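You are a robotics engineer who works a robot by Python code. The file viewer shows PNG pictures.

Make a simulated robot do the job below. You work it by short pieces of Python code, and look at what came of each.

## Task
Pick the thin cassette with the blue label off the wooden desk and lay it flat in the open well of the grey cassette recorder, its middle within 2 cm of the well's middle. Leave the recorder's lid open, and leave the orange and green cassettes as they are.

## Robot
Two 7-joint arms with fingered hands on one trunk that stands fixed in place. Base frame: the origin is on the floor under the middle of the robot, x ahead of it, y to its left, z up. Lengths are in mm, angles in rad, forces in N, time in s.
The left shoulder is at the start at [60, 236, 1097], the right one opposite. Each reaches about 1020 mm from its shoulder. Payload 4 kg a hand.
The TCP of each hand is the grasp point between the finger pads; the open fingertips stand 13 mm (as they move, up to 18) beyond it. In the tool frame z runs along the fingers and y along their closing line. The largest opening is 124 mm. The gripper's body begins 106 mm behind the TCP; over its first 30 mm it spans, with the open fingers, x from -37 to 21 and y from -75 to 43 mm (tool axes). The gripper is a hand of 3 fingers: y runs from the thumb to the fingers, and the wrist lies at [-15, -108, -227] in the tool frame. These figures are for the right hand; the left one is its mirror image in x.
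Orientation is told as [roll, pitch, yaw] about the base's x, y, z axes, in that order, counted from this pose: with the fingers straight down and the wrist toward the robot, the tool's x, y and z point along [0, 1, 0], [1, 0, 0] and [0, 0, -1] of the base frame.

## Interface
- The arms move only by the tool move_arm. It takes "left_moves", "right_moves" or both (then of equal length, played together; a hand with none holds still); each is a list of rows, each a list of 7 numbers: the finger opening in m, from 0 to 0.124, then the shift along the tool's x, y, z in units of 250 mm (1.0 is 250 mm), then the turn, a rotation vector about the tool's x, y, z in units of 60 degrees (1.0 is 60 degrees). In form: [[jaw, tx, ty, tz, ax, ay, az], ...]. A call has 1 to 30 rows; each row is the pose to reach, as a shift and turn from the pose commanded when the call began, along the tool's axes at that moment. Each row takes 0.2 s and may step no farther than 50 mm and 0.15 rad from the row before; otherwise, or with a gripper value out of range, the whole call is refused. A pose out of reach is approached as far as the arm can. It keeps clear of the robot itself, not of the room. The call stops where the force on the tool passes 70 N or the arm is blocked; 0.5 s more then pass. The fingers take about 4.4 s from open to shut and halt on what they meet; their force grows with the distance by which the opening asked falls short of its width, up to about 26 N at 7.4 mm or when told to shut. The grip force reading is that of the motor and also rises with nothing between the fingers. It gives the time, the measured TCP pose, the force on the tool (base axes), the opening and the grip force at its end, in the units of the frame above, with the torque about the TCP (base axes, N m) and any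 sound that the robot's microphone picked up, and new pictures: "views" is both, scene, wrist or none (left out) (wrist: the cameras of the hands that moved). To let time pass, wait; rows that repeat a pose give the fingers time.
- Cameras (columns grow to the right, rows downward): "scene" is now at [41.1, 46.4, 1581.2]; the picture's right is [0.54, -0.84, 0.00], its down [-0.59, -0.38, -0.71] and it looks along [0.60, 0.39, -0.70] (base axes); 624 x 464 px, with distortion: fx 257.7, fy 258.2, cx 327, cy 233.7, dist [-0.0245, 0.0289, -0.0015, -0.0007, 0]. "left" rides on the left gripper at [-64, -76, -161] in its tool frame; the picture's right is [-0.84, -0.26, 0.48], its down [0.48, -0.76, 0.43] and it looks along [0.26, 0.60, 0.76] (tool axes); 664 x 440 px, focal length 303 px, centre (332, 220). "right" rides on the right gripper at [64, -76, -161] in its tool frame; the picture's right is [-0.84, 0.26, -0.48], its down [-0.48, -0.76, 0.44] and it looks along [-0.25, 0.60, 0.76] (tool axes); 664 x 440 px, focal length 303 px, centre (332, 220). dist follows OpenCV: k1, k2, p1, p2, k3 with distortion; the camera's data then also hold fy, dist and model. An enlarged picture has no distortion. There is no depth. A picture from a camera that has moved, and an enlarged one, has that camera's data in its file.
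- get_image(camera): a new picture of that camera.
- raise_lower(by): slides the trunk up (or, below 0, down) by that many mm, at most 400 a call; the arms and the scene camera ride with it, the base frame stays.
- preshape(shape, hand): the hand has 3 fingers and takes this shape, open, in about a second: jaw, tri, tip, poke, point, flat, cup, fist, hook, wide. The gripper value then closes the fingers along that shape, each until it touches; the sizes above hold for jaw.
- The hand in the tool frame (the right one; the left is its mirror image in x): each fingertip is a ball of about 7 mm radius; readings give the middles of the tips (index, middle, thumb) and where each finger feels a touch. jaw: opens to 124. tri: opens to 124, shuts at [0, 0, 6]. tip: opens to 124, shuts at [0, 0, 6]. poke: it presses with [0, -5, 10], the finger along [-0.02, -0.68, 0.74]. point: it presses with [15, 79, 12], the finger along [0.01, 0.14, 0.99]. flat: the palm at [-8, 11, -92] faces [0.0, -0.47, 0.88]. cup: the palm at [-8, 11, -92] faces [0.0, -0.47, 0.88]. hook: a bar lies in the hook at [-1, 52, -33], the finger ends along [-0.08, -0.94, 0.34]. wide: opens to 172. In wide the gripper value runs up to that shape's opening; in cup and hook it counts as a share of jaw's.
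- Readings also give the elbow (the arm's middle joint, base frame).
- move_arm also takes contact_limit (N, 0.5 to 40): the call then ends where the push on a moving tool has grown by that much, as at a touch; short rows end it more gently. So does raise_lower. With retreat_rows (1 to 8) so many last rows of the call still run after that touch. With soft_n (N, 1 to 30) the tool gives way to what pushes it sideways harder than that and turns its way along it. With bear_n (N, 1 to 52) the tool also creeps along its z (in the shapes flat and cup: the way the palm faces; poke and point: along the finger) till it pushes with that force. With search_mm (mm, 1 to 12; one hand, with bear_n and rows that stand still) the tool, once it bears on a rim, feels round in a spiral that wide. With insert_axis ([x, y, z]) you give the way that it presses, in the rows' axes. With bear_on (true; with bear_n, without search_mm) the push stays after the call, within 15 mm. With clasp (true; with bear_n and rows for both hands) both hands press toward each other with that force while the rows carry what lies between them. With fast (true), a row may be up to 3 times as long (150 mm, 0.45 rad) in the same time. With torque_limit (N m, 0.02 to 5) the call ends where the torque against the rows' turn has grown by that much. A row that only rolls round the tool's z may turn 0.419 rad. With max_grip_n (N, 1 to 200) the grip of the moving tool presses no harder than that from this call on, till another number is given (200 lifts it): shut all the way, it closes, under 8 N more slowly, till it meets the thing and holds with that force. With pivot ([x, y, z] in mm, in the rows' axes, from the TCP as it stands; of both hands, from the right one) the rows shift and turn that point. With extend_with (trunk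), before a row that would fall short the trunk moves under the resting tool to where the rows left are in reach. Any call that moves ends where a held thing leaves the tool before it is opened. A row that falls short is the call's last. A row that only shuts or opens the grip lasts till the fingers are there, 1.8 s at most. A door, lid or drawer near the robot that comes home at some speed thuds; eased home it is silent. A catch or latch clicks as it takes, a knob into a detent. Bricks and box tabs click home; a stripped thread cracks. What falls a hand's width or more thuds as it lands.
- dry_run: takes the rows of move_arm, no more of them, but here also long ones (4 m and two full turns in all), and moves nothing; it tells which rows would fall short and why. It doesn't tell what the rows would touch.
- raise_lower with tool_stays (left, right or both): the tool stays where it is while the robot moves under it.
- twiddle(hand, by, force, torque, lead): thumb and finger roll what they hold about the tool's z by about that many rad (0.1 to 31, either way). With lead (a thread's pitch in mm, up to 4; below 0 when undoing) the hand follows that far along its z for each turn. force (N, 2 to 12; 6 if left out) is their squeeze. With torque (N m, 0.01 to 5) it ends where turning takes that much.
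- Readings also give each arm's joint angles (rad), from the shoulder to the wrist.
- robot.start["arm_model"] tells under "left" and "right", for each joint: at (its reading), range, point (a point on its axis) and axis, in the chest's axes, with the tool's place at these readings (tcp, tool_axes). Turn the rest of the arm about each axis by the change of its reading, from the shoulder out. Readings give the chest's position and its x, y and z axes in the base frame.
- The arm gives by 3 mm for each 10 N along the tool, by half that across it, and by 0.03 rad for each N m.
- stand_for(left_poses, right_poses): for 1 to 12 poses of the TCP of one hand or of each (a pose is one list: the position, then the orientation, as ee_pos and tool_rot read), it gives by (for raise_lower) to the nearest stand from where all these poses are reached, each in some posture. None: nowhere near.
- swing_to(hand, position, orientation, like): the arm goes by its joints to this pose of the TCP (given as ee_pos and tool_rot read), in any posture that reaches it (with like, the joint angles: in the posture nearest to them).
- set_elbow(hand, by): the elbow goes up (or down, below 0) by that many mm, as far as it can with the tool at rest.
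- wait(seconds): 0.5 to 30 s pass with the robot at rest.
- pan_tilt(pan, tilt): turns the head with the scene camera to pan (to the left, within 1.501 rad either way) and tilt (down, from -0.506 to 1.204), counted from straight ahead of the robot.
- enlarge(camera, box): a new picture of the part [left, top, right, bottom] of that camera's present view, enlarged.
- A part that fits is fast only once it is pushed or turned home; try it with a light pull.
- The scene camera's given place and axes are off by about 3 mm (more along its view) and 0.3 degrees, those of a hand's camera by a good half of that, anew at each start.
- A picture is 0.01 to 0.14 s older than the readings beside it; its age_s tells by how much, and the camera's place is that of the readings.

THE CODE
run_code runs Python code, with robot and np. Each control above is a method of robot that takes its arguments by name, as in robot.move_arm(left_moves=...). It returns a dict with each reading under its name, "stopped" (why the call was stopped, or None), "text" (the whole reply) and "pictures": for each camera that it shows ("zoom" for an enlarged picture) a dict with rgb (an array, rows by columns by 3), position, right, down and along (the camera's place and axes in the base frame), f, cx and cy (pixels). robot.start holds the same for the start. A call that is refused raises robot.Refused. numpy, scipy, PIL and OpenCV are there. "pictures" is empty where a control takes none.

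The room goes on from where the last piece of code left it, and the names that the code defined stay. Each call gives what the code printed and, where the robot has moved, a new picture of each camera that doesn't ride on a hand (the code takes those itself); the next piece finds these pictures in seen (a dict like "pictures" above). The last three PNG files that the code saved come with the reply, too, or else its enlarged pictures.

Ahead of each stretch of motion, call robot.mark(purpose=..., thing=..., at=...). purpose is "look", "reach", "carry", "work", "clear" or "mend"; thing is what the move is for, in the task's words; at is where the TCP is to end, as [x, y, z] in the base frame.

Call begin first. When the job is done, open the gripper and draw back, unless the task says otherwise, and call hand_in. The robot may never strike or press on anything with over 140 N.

Request:
begin()

```text
The code runs in /workdir/runs/start0.
time: 0.0
left_ee_pos: [481.1, 574.1, 940.7]
left_tool_rot: [-0.003, 0.002, 0.0]
left_contact_force: [-0.4, -0.3, 0.1]
left_wrist_torque: [0.0, 0.0, 0.0]
left_gripper_width: 123.8
left_grip_force: 0.1
left_shape: jaw
left_fingertips: [[-7.6, 68.8, 4.7], [9.0, 69.1, 4.9], [-0.2, -69.8, 2.1]]
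left_joint angles: [0.773, 0.197, -0.003, 2.023, 0.798, 0.323, -1.583]
left_elbow: [142.9, 444.0, 1423.9]
right_ee_pos: [591.9, 26.9, 971.8]
right_tool_rot: [-0.002, 0.003, -0.001]
right_contact_force: [-0.4, 0.2, -1.3]
right_wrist_torque: [0.05, 0.0, 0.0]
right_gripper_width: 123.7
right_grip_force: 0.1
right_shape: jaw
right_fingertips: [[8.5, 69.1, 4.9], [-9.3, 68.1, 4.9], [-0.2, -68.9, 2.4]]
right_joint angles: [-0.55, 0.62, 0.019, 1.941, -1.386, 0.609, 1.649]
right_elbow: [284.3, -208.0, 1426.6]
trunk travel left (down, up): [-460.0, 130.0]
chest position: [1.7, 1.2, 1096.6]
chest axes: [[1.0, 0.0004, -0.0017], [-0.0004, 1.0, -0.0013], [0.0017, 0.0013, 1.0]]
head pan, tilt: [0.576, 0.778]
at 0 s; pictures: scene
```

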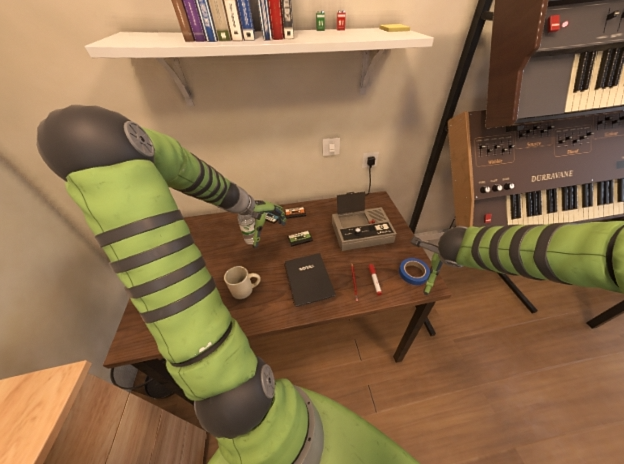

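```python
from PIL import Image
print(robot.start.keys())
print(robot.start['arm_model'])
def save(p,name,scale=1):
    im=Image.fromarray(np.asarray(p['rgb']).astype(np.uint8))
    if scale!=1: im=im.resize((int(im.width*scale),int(im.height*scale)),Image.LANCZOS)
    im.save(name)
def cam(p): return {k:v for k,v in p.items() if k!='rgb'}
z1=robot.enlarge(camera='scene',box=[220,170,420,290])
print(z1['text']); 
p=z1['pictures']['zoom']; print(cam(p),p['rgb'].shape); save(p,'z1.png')
L0=robot.get_image(camera='left')['pictures']['left']; save(L0,'l0.png',1.5); print(cam(L0))
R0=robot.get_image(camera='right')['pictures']['right']; save(R0,'r0.png',1.5); print(cam(R0))
```

```text
dict_keys(['stopped', 'text', 'time', 'left_ee_pos', 'left_tool_rot', 'left_contact_force', 'left_wrist_torque', 'left_gripper_width', 'left_grip_force', 'left_shape', 'left_fingertips', 'left_joint angles', 'left_elbow', 'right_ee_pos', 'right_tool_rot', 'right_contact_force', 'right_wrist_torque', 'right_gripper_width', 'right_grip_force', 'right_shape', 'right_fingertips', 'right_joint angles', 'right_elbow', 'trunk travel left (down, up)', 'chest position', 'chest axes', 'head pan, tilt', 'pictures', 'arm_model'])
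{'left': {'at': [0.77405, 0.19705, -0.00332, 2.02231, 0.79796, 0.32341, -1.58336], 'range': [[-2.25147, 2.25147], [-1.46608, 2.05949], [-2.56563, 2.56563], [0.03491, 2.56563], [-2.86234, 2.86234], [-2.00713, 2.00713], [-3.00197, 3.00197]], 'point': [[58.5, 175.4, -161.0], [58.2, 234.2, 0.7], [74.7, 289.5, 105.1], [140.7, 441.3, 332.2], [225.3, 505.5, 265.9], [369.0, 586.1, 74.5], [411.2, 586.2, 18.7]], 'axis': [[-0.0016, 0.3417, 0.9398], [-0.6986, 0.6721, -0.2455], [-0.1385, -0.4637, -0.8751], [-0.7009, 0.6701, -0.2441], [-0.5691, -0.3191, 0.7579], [-0.7972, -0.0119, -0.6036], [-0.6037, -0.0014, 0.7973]], 'slides': [False, False, False, False, False, False, False], 'tcp': [477.1, 571.4, -152.0], 'tool_axes': [[-0.0003, 1.0, 0.0016], [1.0, 0.0003, 0.0023], [0.0023, 0.0016, -1.0]]}, 'right': {'at': [-0.54891, 0.61977, 0.01972, 1.94116, -1.38614, 0.60842, 1.64916], 'range': [[-2.25147, 2.25147], [-1.46608, 2.05949], [-2.56563, 2.56563], [0.03491, 2.56563], [-2.86234, 2.86234], [-2.00713, 2.00713], [-3.00197, 3.00197]], 'point': [[58.5, -177.8, -161.5], [58.2, -237.0, 0.1], [117.1, -236.5, 103.8], [281.5, -211.1, 330.3], [363.9, -134.3, 275.7], [480.0, 9.9, 103.9], [522.2, 10.0, 48.1]], 'axis': [[0.0016, 0.3441, -0.9389], [-0.5223, 0.801, 0.2927], [0.4941, 0.0045, 0.8694], [-0.5358, 0.7891, 0.3004], [0.4594, 0.571, -0.6804], [-0.7948, -0.0777, -0.6019], [0.6037, 0.0015, -0.7972]], 'slides': [False, False, False, False, False, False, False], 'tcp': [588.1, 25.4, -122.6], 'tool_axes': [[-0.0005, 1.0, 0.0015], [1.0, 0.0005, 0.0023], [0.0023, 0.0015, -1.0]]}}
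3.11 times; it has an f, cx and cy of its own
{'position': array([  41.1,   46.4, 1581.2]), 'right': array([ 5.447e-01, -8.386e-01,  2.000e-04]), 'down': array([-0.5895, -0.3831, -0.7111]), 'along': array([ 0.5964,  0.3873, -0.7031]), 'f': 800.7, 'cx': 333.6, 'cy': 240.3, 'age_s': 0.035} (458, 624, 3)
{'position': array([ 404.8,  510.1, 1103.1]), 'right': array([-0.2566, -0.8386, -0.4804]), 'down': array([-0.7605,  0.482 , -0.4352]), 'along': array([ 0.5965,  0.2537, -0.7615]), 'f': 303.4, 'cx': 332.0, 'cy': 220.0, 'age_s': 0.034}
{'position': array([ 515.7,   93.5, 1133.3]), 'right': array([ 0.2586, -0.8357,  0.4843]), 'down': array([-0.7592, -0.4859, -0.4331]), 'along': array([ 0.5973, -0.2557, -0.7602]), 'f': 303.4, 'cx': 332.0, 'cy': 220.0, 'age_s': 0.038}
at 0 s; pictures: z1.png, l0.png, r0.png
```

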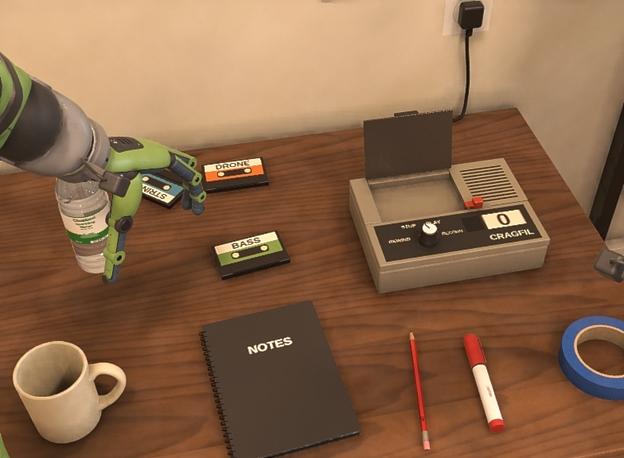

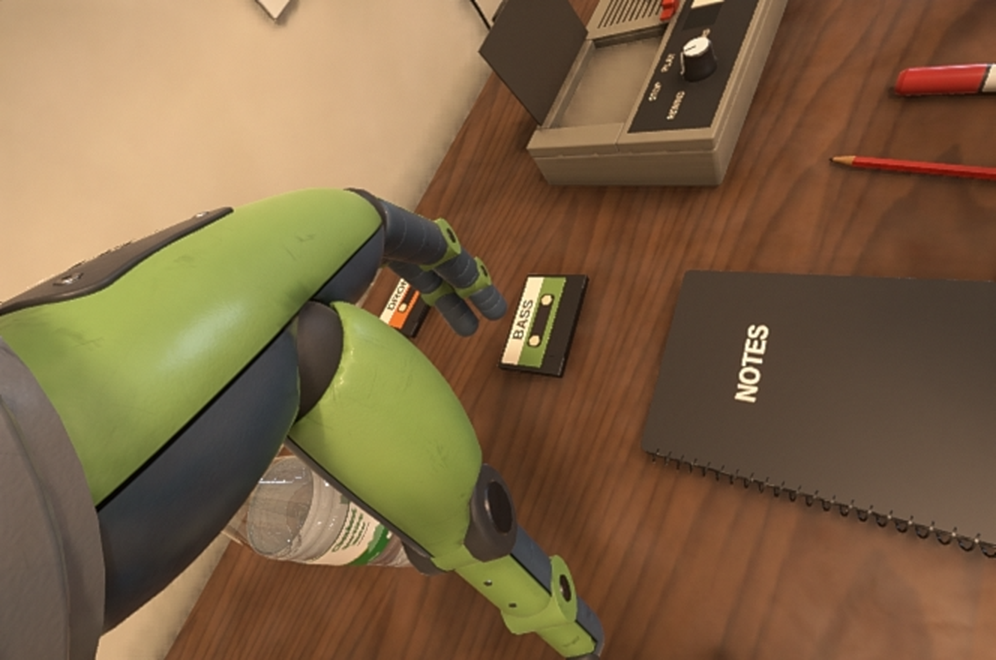

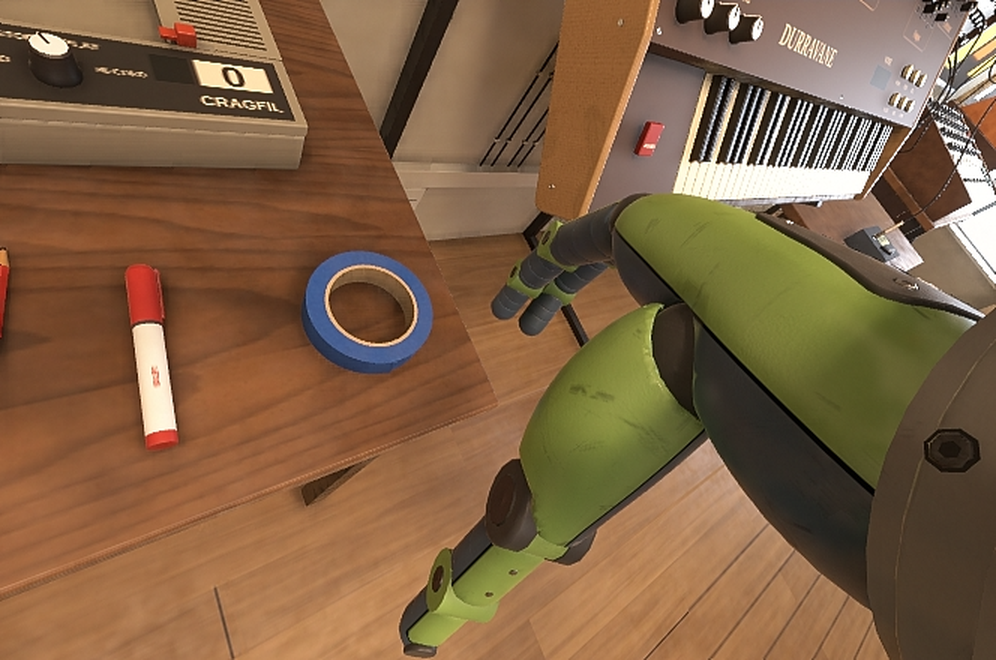

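```python
def zoom(c,box,name):
    r=robot.enlarge(camera=c,box=box); p=r['pictures']['zoom']; save(p,name,1.5); print(name,p['rgb'].shape,cam(p)); return p
Zr=zoom('scene',[322,185,406,255],'zr.png')
Zc=zoom('scene',[236,190,320,252],'zc.png')
Lr=zoom('left',[310,0,530,146],'lr.png')
```

```text
zr.png (458, 624, 3) {'position': array([  41.1,   46.4, 1581.2]), 'right': array([ 5.447e-01, -8.386e-01,  2.000e-04]), 'down': array([-0.5895, -0.3831, -0.7111]), 'along': array([ 0.5964,  0.3873, -0.7031]), 'f': 1685.6, 'cx': 68.8, 'cy': 318.5, 'age_s': 0.035}
zc.png (458, 624, 3) {'position': array([  41.1,   46.4, 1581.2]), 'right': array([ 5.447e-01, -8.386e-01,  2.000e-04]), 'down': array([-0.5895, -0.3831, -0.7111]), 'along': array([ 0.5964,  0.3873, -0.7031]), 'f': 1904.3, 'cx': 674.5, 'cy': 322.6, 'age_s': 0.035}
lr.png (440, 664, 3) {'position': array([ 404.8,  510.1, 1103.1]), 'right': array([-0.2566, -0.8386, -0.4804]), 'down': array([-0.7605,  0.482 , -0.4352]), 'along': array([ 0.5965,  0.2537, -0.7615]), 'f': 914.4, 'cx': 66.8, 'cy': 663.0, 'age_s': 0.034}
at 0 s; pictures: zr.png, zc.png, lr.png
```

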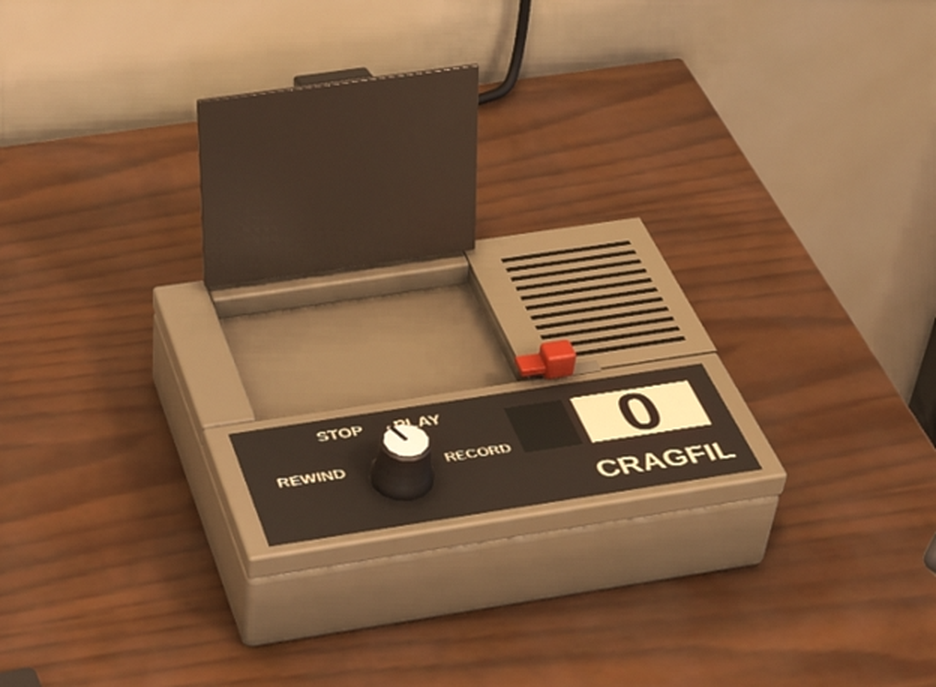

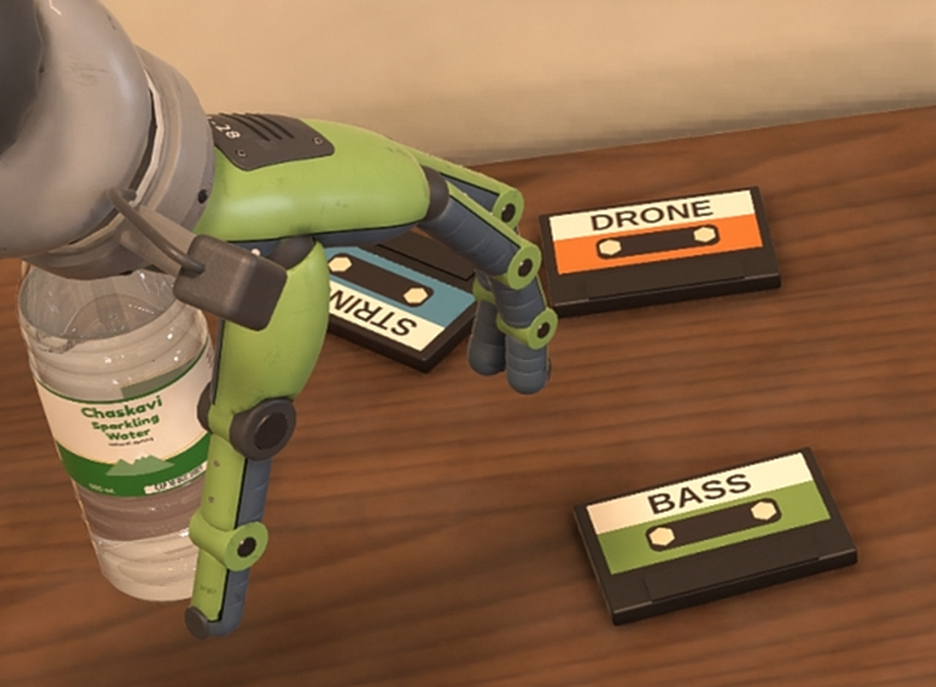

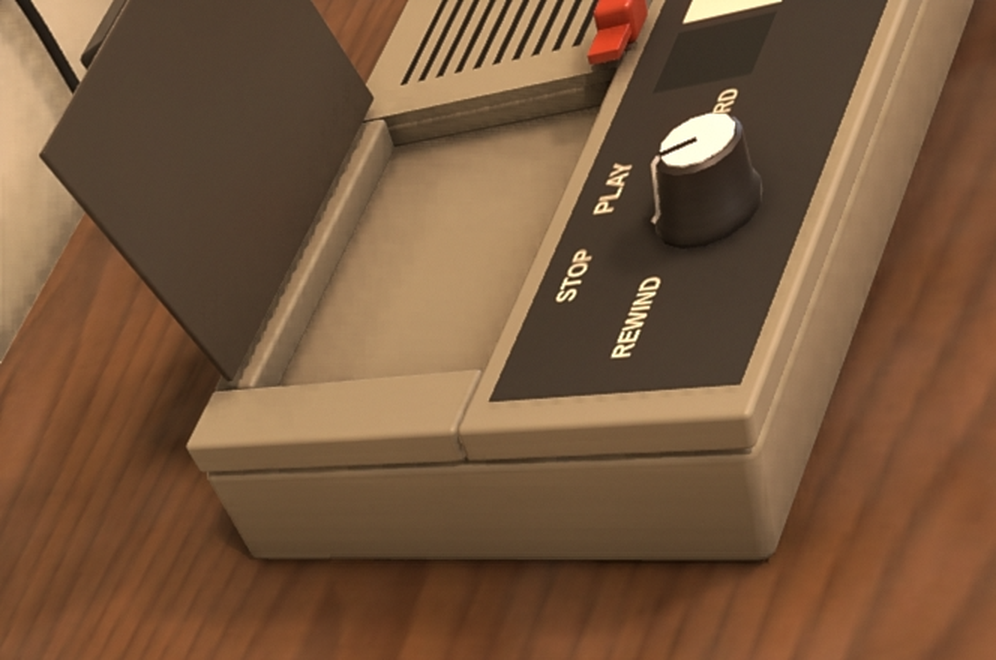

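```python
def ray(p,u,v,s=1.5):
    u=(u+0.5)/s-0.5; v=(v+0.5)/s-0.5
    d=p['along']+p['right']*(u-p['cx'])/p['f']+p['down']*(v-p['cy'])/p['f']
    return np.array(p['position'],float),d/np.linalg.norm(d)
def tri(*rs):
    A=np.zeros((3,3));b=np.zeros(3)
    for o,d in rs:
        M=np.eye(3)-np.outer(d,d);A+=M;b+=M@o
    x=np.linalg.solve(A,b)
    return x,[round(float(np.linalg.norm(np.cross(x-o,d))),1) for o,d in rs]
def onz(r,z):
    o,d=r; return o+d*(z-o[2])/d[2]
def proj(p,X,s=1.5):
    d=np.array(X)-p['position']; z=d@p['along']
    return np.array([(p['cx']+p['f']*(d@p['right'])/z+0.5)*s-0.5,(p['cy']+p['f']*(d@p['down'])/z+0.5)*s-0.5])
np.set_printoptions(precision=1,suppress=True)
pts={'topFL':((247,562),(752,415)),'topBL':((153,288),(187,445)),'botFL':((245,645),(772,558)),'wellFL':((254,420),(480,370)),'panBL':((229,434),(490,402)),'panFL':((270,546),(740,384)),'lidTL':((197,100),(40,155)),'lidBL':((206,289),(229,380)),'lidBR':((474,249),(372,98)),'knob':((405,440),(698,140)),'floorBR':((470,283),(394,146))}
for k,(a,b) in pts.items(): print(k,*tri(ray(Zr,*a),ray(Lr,*b)))
Lg=zoom('left',[300,165,430,260],'lg.png')
Zb=zoom('scene',[255,195,311,235],'zb.png')
Zg=zoom('scene',[272,218,328,258],'zg.png')
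```

```text
topFL [679.1 389.  822.1] [2.4, 2.4]
topBL [801.4 513.  824.8] [1.5, 1.5]
botFL [681.6 388.9 767.1] [1.8, 1.8]
wellFL [753.6 430.2 822.2] [1.9, 1.9]
panBL [738.6 434.  823.1] [1.5, 1.5]
panFL [691.6 385.5 822.1] [1.9, 1.9]
lidTL [827.4 508.  916. ] [0.6, 0.6]
lidBL [812.  490.9 828. ] [2.3, 2.3]
lidBR [904.1 400.4 827.7] [1.5, 1.5]
knob [755.3 358.6 845.5] [1.5, 1.5]
floorBR [901.9 399.3 809.1] [1.6, 1.6]
lg.png (440, 664, 3) {'position': array([ 404.8,  510.1, 1103.1]), 'right': array([-0.3, -0.8, -0.5]), 'down': array([-0.8,  0.5, -0.4]), 'along': array([ 0.6,  0.3, -0.8]), 'f': 1405.3, 'cx': 179.2, 'cy': 254.7, 'age_s': 0.034}
zb.png (458, 624, 3) {'position': array([  41.1,   46.4, 1581.2]), 'right': array([ 0.5, -0.8,  0. ]), 'down': array([-0.6, -0.4, -0.7]), 'along': array([ 0.6,  0.4, -0.7]), 'f': 2870.4, 'cx': 802.3, 'cy': 436.9, 'age_s': 0.035}
zg.png (458, 624, 3) {'position': array([  41.1,   46.4, 1581.2]), 'right': array([ 0.5, -0.8,  0. ]), 'down': array([-0.6, -0.4, -0.7]), 'along': array([ 0.6,  0.4, -0.7]), 'f': 2870.4, 'cx': 613.0, 'cy': 181.1, 'age_s': 0.035}
at 0 s; pictures: lg.png, zb.png, zg.png
```

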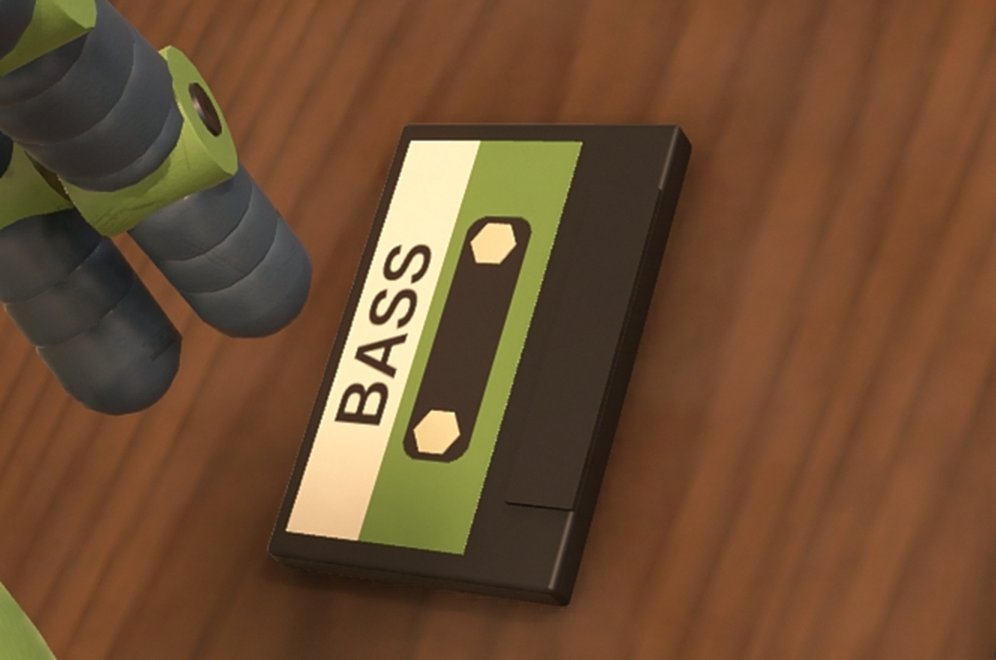

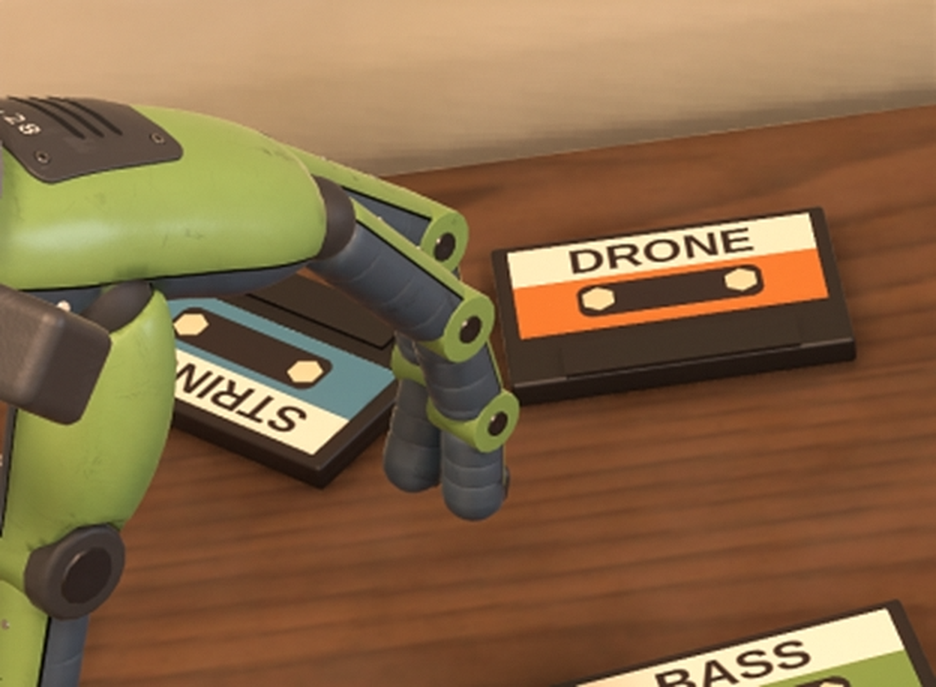

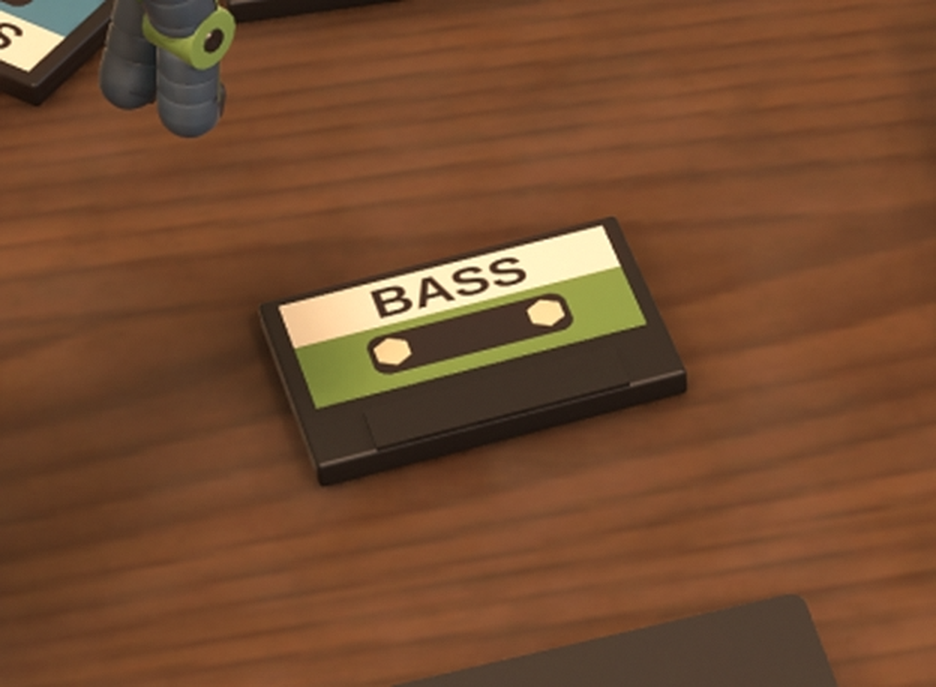

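```python
pts={'hubL':((392,351),(436,432)),'hubR':((546,313),(493,243)),'labTL':((277,305),(286,530)),'labTR':((603,225),(410,141)),'labBR':((647,324),(582,142)),'labBL':((316,408),(463,554)),'cTL':((260,305),(268,551)),'cTR':((615,216),(404,125)),'cBR':((686,371),(680,125)),'cBL':((318,467),(553,594)),'botBL':((321,486),(567,606)),'botBR':((687,390),(692,147))}
G={}
for k,(a,b) in pts.items():
    G[k],e=tri(ray(Zg,*a),ray(Lg,*b)); print(k,G[k],e)
n=np.linalg.norm
print(n(G['cTL']-G['cTR']),n(G['cBL']-G['cBR']),n(G['cTL']-G['cBL']),n(G['cTR']-G['cBR']),n(G['hubL']-G['hubR']))
zt=G['hubL'][2]
for k,a in {'bhub1':(191,323),'bhub2':(307,371),'bcorner':(322,471),'blab':(312,455),'oTL':(492,250),'oTR':(822,207),'oBR':(855,341),'oBL':(513,387),'ohubL':(597,299),'ohubR':(741,279)}.items(): print(k,onz(ray(Zb,*a),zt))
print('wall',onz(ray(Zb,400,176),766),onz(ray(Zb,930,105),766),onz(ray(Zr,680,58),766))
print('bottle base',onz(ray(Zc,150,565),766),onz(ray(Zc,150,600),766),onz(ray(Zc,100,565),766))
```

```text
hubL [627.3 590.1 776.1] [2.4, 2.4]
hubR [660.5 565.2 775.9] [2.3, 2.3]
labTL [622.5 624.4 778.5] [2.5, 2.5]
labTR [695.1 572.2 776.1] [2.0, 2.0]
labBR [672.1 540.9 775.2] [2.2, 2.2]
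labBL [601.3 594.4 774.8] [2.5, 2.5]
cTL [622.4 630.4 775.2] [2.5, 2.5]
cTR [700.5 572.1 775.3] [2.0, 2.0]
cBR [664.3 522.8 774.2] [2.1, 2.1]
cBL [586.6 582.3 772.5] [2.4, 2.4]
botBL [587.1 582.4 765. ] [2.6, 2.6]
botBR [664.6 523.2 766.2] [1.9, 1.9]
97.40472433538523 97.79551941372672 60.04774833436896 61.17334606493017 41.56269031684238
bhub1 [679.3 809.1 776.1]
bhub2 [681.5 767.  776.1]
bcorner [651.7 735.1 776.1]
blab [655.2 741.9 776.1]
oTL [752.2 757.6 776.1]
oTR [821.2 688.3 776.1]
oBR [777.2 643.8 776.1]
oBL [708.1 713.3 776.1]
ohubL [751.5 717.7 776.1]
ohubR [781.5 688.2 776.1]
wall [773.3 812.7 766. ] [889.6 698.4 766. ] [1181.9  408.4  766. ]
bottle base [509.2 755.9 766. ] [495.6 742.2 766. ] [498.5 772.5 766. ]
at 0 s; pictures: none, as the robot has not moved
```

```python
from scipy.spatial.transform import Rotation as Rot
RT0=np.array([[0,1,0],[1,0,0],[0,0,-1]],float).T
def Rm(rpy): return Rot.from_euler('xyz',rpy).as_matrix()@RT0
def rpy_of(R): return Rot.from_matrix(R@RT0.T).as_euler('xyz')
def rows(p0,R0,poses):
    out=[]
    for jaw,p,R in poses:
        t=R0.T@(np.array(p,float)-p0)/250
        a=Rot.from_matrix(R0.T@R).as_rotvec()/np.radians(60)
        out.append([jaw/1000]+[float(x) for x in t]+[float(x) for x in a])
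    return out
p0=np.array(robot.start['left_ee_pos']);Rs=Rm(robot.start['left_tool_rot'])
d=np.radians
P=[(114,[590,670,930],Rm([0,0,d(46)])),(114,[681,788,860],Rm([0,0,d(93)])),(114,[681,788,782],Rm([0,0,d(93)])),(100,[681,770,880],Rm([0,0,d(93)])),(100,[720,590,920],Rm([0,0,d(25)])),(100,[828,414,900],Rm([0,0,d(-44.6)])),(100,[828,414,825],Rm([0,0,d(-44.6)]))]
print(robot.dry_run(left_moves=rows(p0,Rs,P))['text'])
Zw=zoom('scene',[310,125,394,187],'zw.png')
Lw=zoom('left',[150,0,350,132],'lw.png')
Lb=zoom('left',[120,270,320,402],'lb.png')
```

```text
every row is in reach
left fingertips at the last pose, as now bent (base frame): [[870.0, 359.0, 822.0], [882.0, 371.0, 822.0], [777.0, 462.0, 825.0]]
zw.png (458, 624, 3) {'position': array([  41.1,   46.4, 1581.2]), 'right': array([ 0.5, -0.8,  0. ]), 'down': array([-0.6, -0.4, -0.7]), 'along': array([ 0.6,  0.4, -0.7]), 'f': 1901.8, 'cx': 126.4, 'cy': 802.2, 'age_s': 0.035}
lw.png (440, 664, 3) {'position': array([ 404.8,  510.1, 1103.1]), 'right': array([-0.3, -0.8, -0.5]), 'down': array([-0.8,  0.5, -0.4]), 'along': array([ 0.6,  0.3, -0.8]), 'f': 1007.4, 'cx': 604.2, 'cy': 730.4, 'age_s': 0.034}
lb.png (440, 664, 3) {'position': array([ 404.8,  510.1, 1103.1]), 'right': array([-0.3, -0.8, -0.5]), 'down': array([-0.8,  0.5, -0.4]), 'along': array([ 0.6,  0.3, -0.8]), 'f': 1007.4, 'cx': 703.8, 'cy': -165.1, 'age_s': 0.034}
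at 0 s; pictures: scene, zw.png, lw.png, lb.png
```

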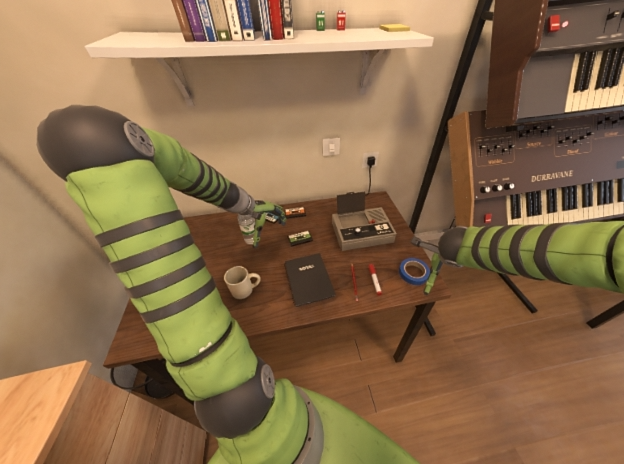

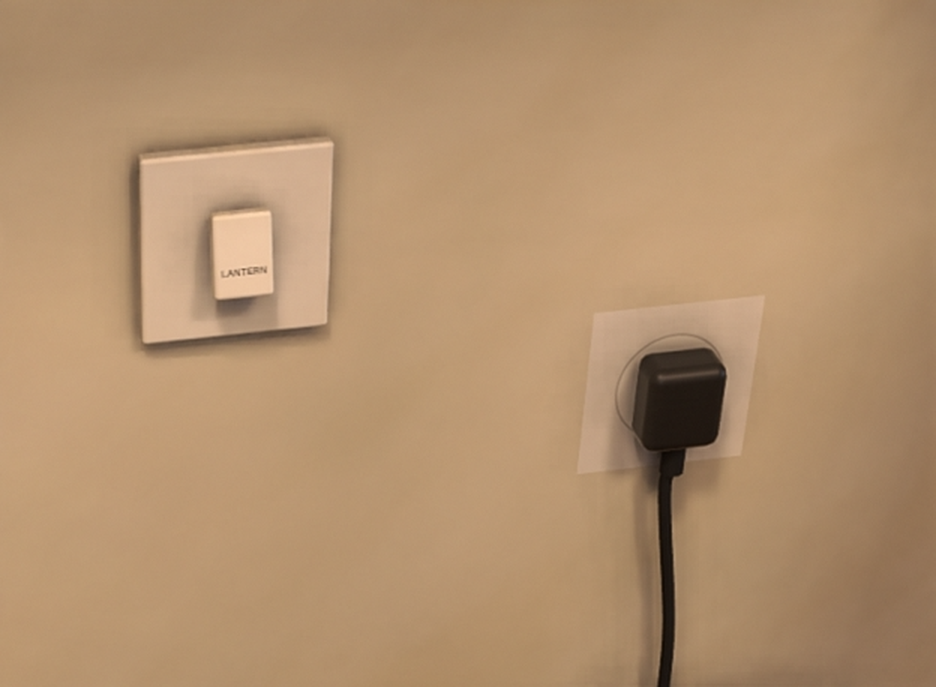

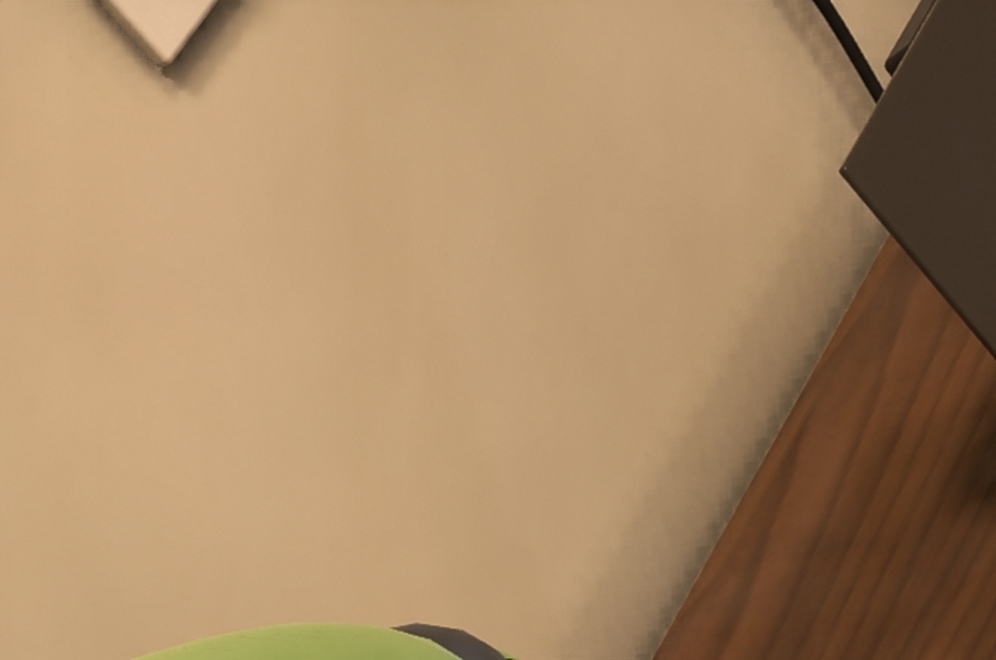

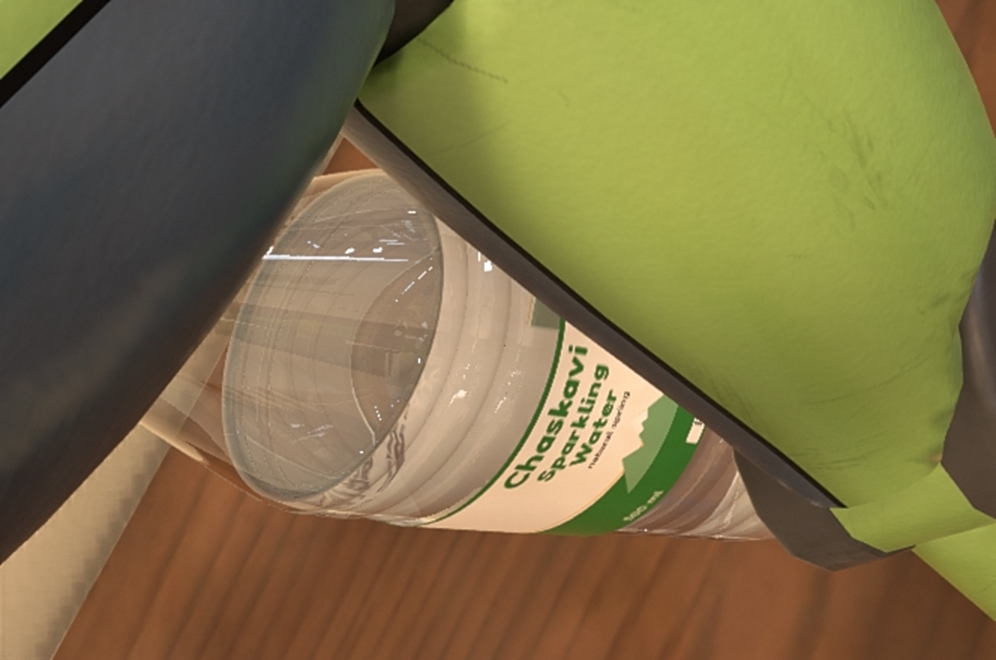

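```python
U=np.array([0.712,-0.702,0]);V=np.array([0.702,0.712,0])
x,e=tri(ray(Zw,143,343),ray(Lw,166,65));print('switch',x,e,x@V)
for a in [(890,236),(652,659)]: x=onz(ray(Lw,*a),766);print(x,x@V)
for a in [(170,445),(52,659)]: x=onz(ray(Lb,*a),766);print(x,x@V)
print('label Chaskavi mid',*tri(ray(Zc,122,411),ray(Lb,555,420)))
print('water',*tri(ray(Zc,100,295),ray(Lb,332,335)))
def smooth(t): return t*t*(3-2*t)
def bez(P,t):
    P=[np.array(p,float) for p in P]
    while len(P)>1: P=[a+(b-a)*t for a,b in zip(P[:-1],P[1:])]
    return P[0]
def check(poses,p0,R0):
    ms=ma=0
    for j,p,R in poses:
        ms=max(ms,n(np.array(p)-p0)); ma=max(ma,Rot.from_matrix(R0.T@R).magnitude()); p0=np.array(p);R0=R
    print('max step',round(ms,1),round(ma,3),len(poses))
N=18
path=[]
for i in range(1,N+1):
    s=smooth(i/N)
    path.append((124-10*s,bez([p0,[620,620,940],[681,750,900],[681,784,845]],s),Rm([0,0,d(93)*s])))
check(path,p0,Rs)
B=np.array([512,760])
for j,p,R in path:
    pts=[p+R@np.array(q) for q in [[28,90,0],[28,90,-60],[-24,90,0],[28,-77,0],[60,-108,-227],[37,0,-120]]]
    print(p,round(min(n(q[:2]-B) for q in pts)),round(max(q@V for q in pts)))
print(robot.dry_run(left_moves=rows(p0,Rs,path))['text'])
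```

```text
switch [ 945.6  656.8 1003.5] [0.4, 0.4] 1131.452538376055
[1088.8  502.6  766. ] 1122.1873215158505
[927.1 665.4 766. ] 1124.6255767064608
[602.6 989.6 766. ] 1127.5992668442882
[ 553.8 1037.3  766. ] 1127.2768697437384
label Chaskavi mid [520.6 760.3 837.3] [0.8, 0.8]
water [542.8 784.7 872.2] [2.7, 2.7]
max step 29.3 0.135 18
[484.8 575.3 940.7] 150 834
[495.1 579.1 940.5] 145 845
[510.7 585.6 939.9] 138 863
[530.  595.1 938.6] 129 886
[551.5 607.8 936.3] 120 913
[573.7 623.6 932.7] 113 941
[595.4 642.  927.6] 108 969
[615.5 662.3 921.1] 106 996
[633.1 683.5 913.2] 107 1022
[648.  704.4 904.2] 111 1049
[659.7 724.  894.4] 112 1072
[668.4 741.3 884.3] 116 1089
[674.4 755.7 874.4] 121 1101
[678.1 766.9 865.1] 128 1109
[680.  774.9 857. ] 132 1113
[680.8 780.2 850.6] 133 1114
[681.  783.1 846.5] 134 1115
[681. 784. 845.] 134 1115
every row is in reach
left fingertips at the last pose, as now bent (base frame): [[684.0, 852.0, 843.0], [667.0, 852.0, 843.0], [683.0, 714.0, 846.0]]
at 0 s; pictures: scene
```

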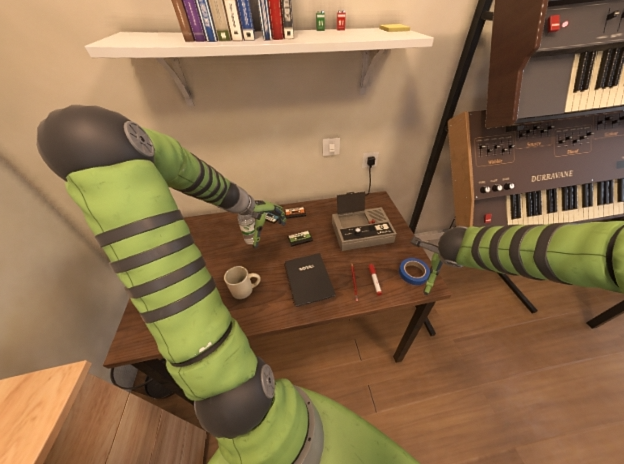

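```python
B=np.array([538,785])
print(min(min(n((p+R@np.array(q))[:2]-B) for q in [[28,90,0],[28,0,0],[28,-77,0],[60,-108,-227],[37,0,-120]]) for j,p,R in path))
robot.mark(purpose='reach',thing='thin cassette with the blue label',at=[681,788,782])
r=robot.move_arm(left_moves=rows(p0,Rs,path),views='wrist')
print(r['text'])
pc,Rc=path[-1][1],path[-1][2]
L1=r['pictures']['left'];save(L1,'l1.png',1.5)
L1z=zoom('left',[240,215,560,427],'l1z.png')
```

```text
99.13057969935477
time: 4.5
left_ee_pos: [681.0, 784.0, 845.4]
left_tool_rot: [0.0, -0.002, 1.621]
left_contact_force: [0.6, -0.5, 0.0]
left_wrist_torque: [-0.02, -0.03, -0.01]
left_gripper_width: 112.2
left_grip_force: 0.0
left_shape: jaw
left_fingertips: [[-7.8, 63.9, 4.7], [8.7, 63.9, 5.4], [0.4, -63.4, 3.3]]
left_joint angles: [0.262, 1.351, -1.473, 0.7, 0.667, 0.909, 0.878]
left_elbow: [424.5, 395.5, 1125.3]
right_ee_pos: [590.7, 27.9, 972.1]
right_tool_rot: [-0.002, 0.003, 0.001]
right_contact_force: [0.0, 0.3, 0.1]
right_wrist_torque: [0.01, -0.01, 0.02]
right_gripper_width: 123.7
right_grip_force: 0.1
right_shape: jaw
right_fingertips: [[8.5, 69.1, 4.9], [-9.3, 68.1, 4.9], [-0.2, -68.9, 2.4]]
right_joint angles: [-0.55, 0.618, 0.021, 1.944, -1.384, 0.609, 1.648]
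right_elbow: [286.1, -209.4, 1425.2]
left joints allow a turn about the tool's z of: [1.745, -0.175]
trunk travel left (down, up): [-460.0, 130.0]
chest position: [3.7, 1.1, 1098.0]
chest axes: [[1.0, 0.0, -0.0026], [0.0, 1.0, -0.0013], [0.0026, 0.0013, 1.0]]
head pan, tilt: [0.576, 0.778]
l1z.png (440, 664, 3) {'position': array([ 747.9,  712.2, 1008.2]), 'right': array([ 0.9, -0.2, -0.5]), 'down': array([-0.4, -0.8, -0.4]), 'along': array([-0.3,  0.6, -0.8]), 'f': 629.6, 'cx': 190.9, 'cy': 10.4, 'age_s': 0.055}
at 4 s; pictures: scene, l1.png, l1z.png
```

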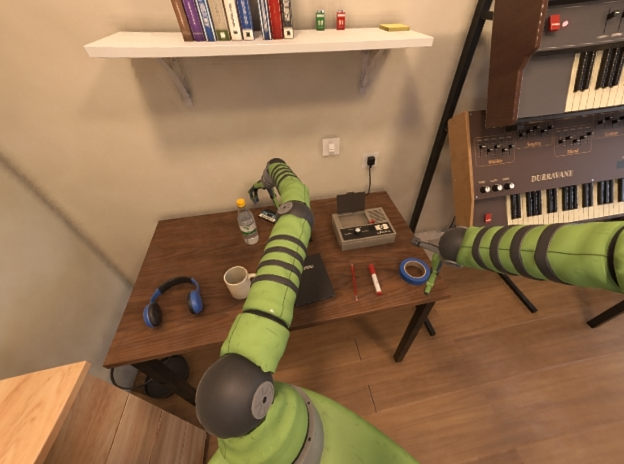

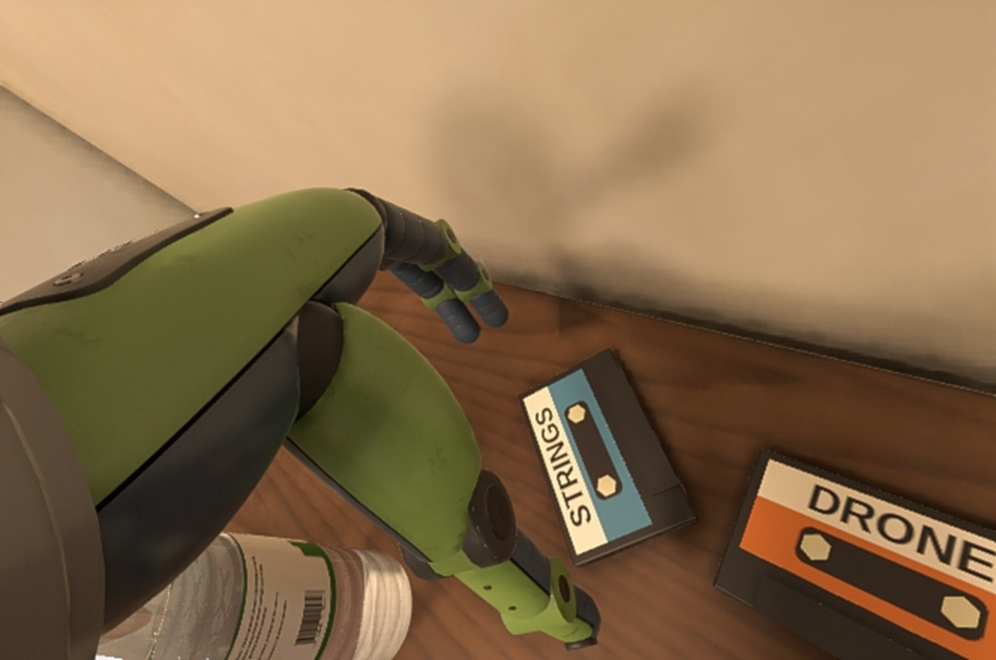

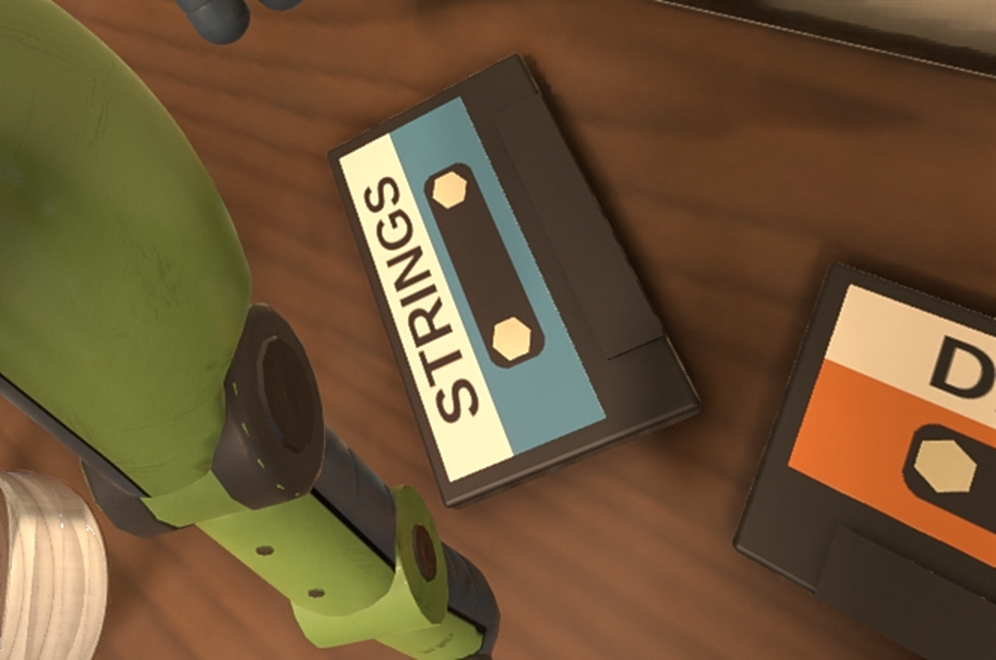

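```python
print('hub1',*tri(ray(Zb,191,323),ray(L1z,449,189)))
print('hub2',*tri(ray(Zb,307,371),ray(L1z,511,339)))
print('ohubL',*tri(ray(Zb,597,299),ray(L1z,945,465)))
for zt in (774,776,778):
    C=[onz(ray(L1z,*a),zt) for a in [(327,153),(519,53),(700,402),(446,501)]]
    H=[onz(ray(L1z,*a),zt) for a in [(449,189),(511,339)]]
    Lb_=[onz(ray(L1z,*a),zt) for a in [(339,158),(460,97),(606,417),(450,482)]]
    print(zt,C,np.mean(C,0),[round(n(C[i]-C[(i+1)%4]),1) for i in range(4)],n(H[0]-H[1]),[round(n(Lb_[i]-Lb_[(i+1)%4]),1) for i in range(4)])
    ax=(C[0]-C[3])+(C[1]-C[2]); print(np.degrees(np.arctan2(ax[1],ax[0])), np.degrees(np.arctan2(*(H[0]-H[1])[[1,0]])), np.degrees(np.arctan2(*(Lb_[0]-Lb_[3])[[1,0]])))
L1t=zoom('left',[345,335,475,440],'l1t.png')
L1f=zoom('left',[260,150,390,240],'l1f.png')
Zb2=zoom('scene',[240,180,304,228],'zb2.png')
Rn=Rm(r['left_tool_rot']);pn=np.array(r['left_ee_pos'])
for t in r['left_fingertips']: print(proj(L1f,pn+Rn@np.array(t)),proj(L1t,pn+Rn@np.array(t)),proj(Zb2,pn+Rn@np.array(t)))
```

```text
hub1 [689.5 820.7 763.2] [0.6, 0.6]
hub2 [691.6 777.1 763.7] [1.0, 1.0]
ohubL [764.6 726.5 763.4] [2.6, 2.6]
774 [array([661.3, 840.9, 774. ]), array([723.9, 843.8, 774. ]), array([729. , 747.5, 774. ]), array([667.1, 744.8, 774. ])] [695.3 794.3 774. ] [np.float64(62.6), np.float64(96.5), np.float64(62.0), np.float64(96.2)] 41.864549760109234 [np.float64(39.6), np.float64(88.6), np.float64(39.7), np.float64(89.5)]
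93.23422438429168 92.9603943559171 93.05716916754051
776 [array([662.1, 839.8, 776. ]), array([724.1, 842.7, 776. ]), array([729.2, 747.2, 776. ]), array([667.7, 744.5, 776. ])] [695.8 793.6 776. ] [np.float64(62.0), np.float64(95.6), np.float64(61.5), np.float64(95.4)] 41.50703866053528 [np.float64(39.2), np.float64(87.9), np.float64(39.4), np.float64(88.8)]
93.2342243842917 92.9603943559171 93.05716916754047
778 [array([662.8, 838.7, 778. ]), array([724.3, 841.6, 778. ]), array([729.3, 746.9, 778. ]), array([668.4, 744.3, 778. ])] [696.2 792.9 778. ] [np.float64(61.5), np.float64(94.8), np.float64(61.0), np.float64(94.6)] 41.149527560961324 [np.float64(38.9), np.float64(87.1), np.float64(39.0), np.float64(88.0)]
93.23422438429165 92.9603943559171 93.05716916754044
l1t.png (440, 664, 3) {'position': array([ 747.9,  712.2, 1008.2]), 'right': array([ 0.9, -0.2, -0.5]), 'down': array([-0.4, -0.8, -0.4]), 'along': array([-0.3,  0.6, -0.8]), 'f': 1271.5, 'cx': 5.1, 'cy': -481.9, 'age_s': 0.055}
l1f.png (440, 664, 3) {'position': array([ 747.9,  712.2, 1008.2]), 'right': array([ 0.9, -0.2, -0.5]), 'down': array([-0.4, -0.8, -0.4]), 'along': array([-0.3,  0.6, -0.8]), 'f': 1483.4, 'cx': 366.2, 'cy': 342.2, 'age_s': 0.055}
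zb2.png (458, 624, 3) {'position': array([  42.6,   46.6, 1581.1]), 'right': array([ 0.5, -0.8, -0. ]), 'down': array([-0.6, -0.4, -0.7]), 'along': array([ 0.6,  0.4, -0.7]), 'f': 2462.7, 'cx': 838.3, 'cy': 512.7, 'age_s': 0.023}
[537.1 459.6] [  -2.8 -768.9] [277.7 280.9]
[406.2 540.9] [-114.9 -699.2] [244.4 309.3]
[ 902.7 1923.3] [310.6 485.8] [571.2 415.3]
at 4 s; pictures: l1t.png, l1f.png, zb2.png
```

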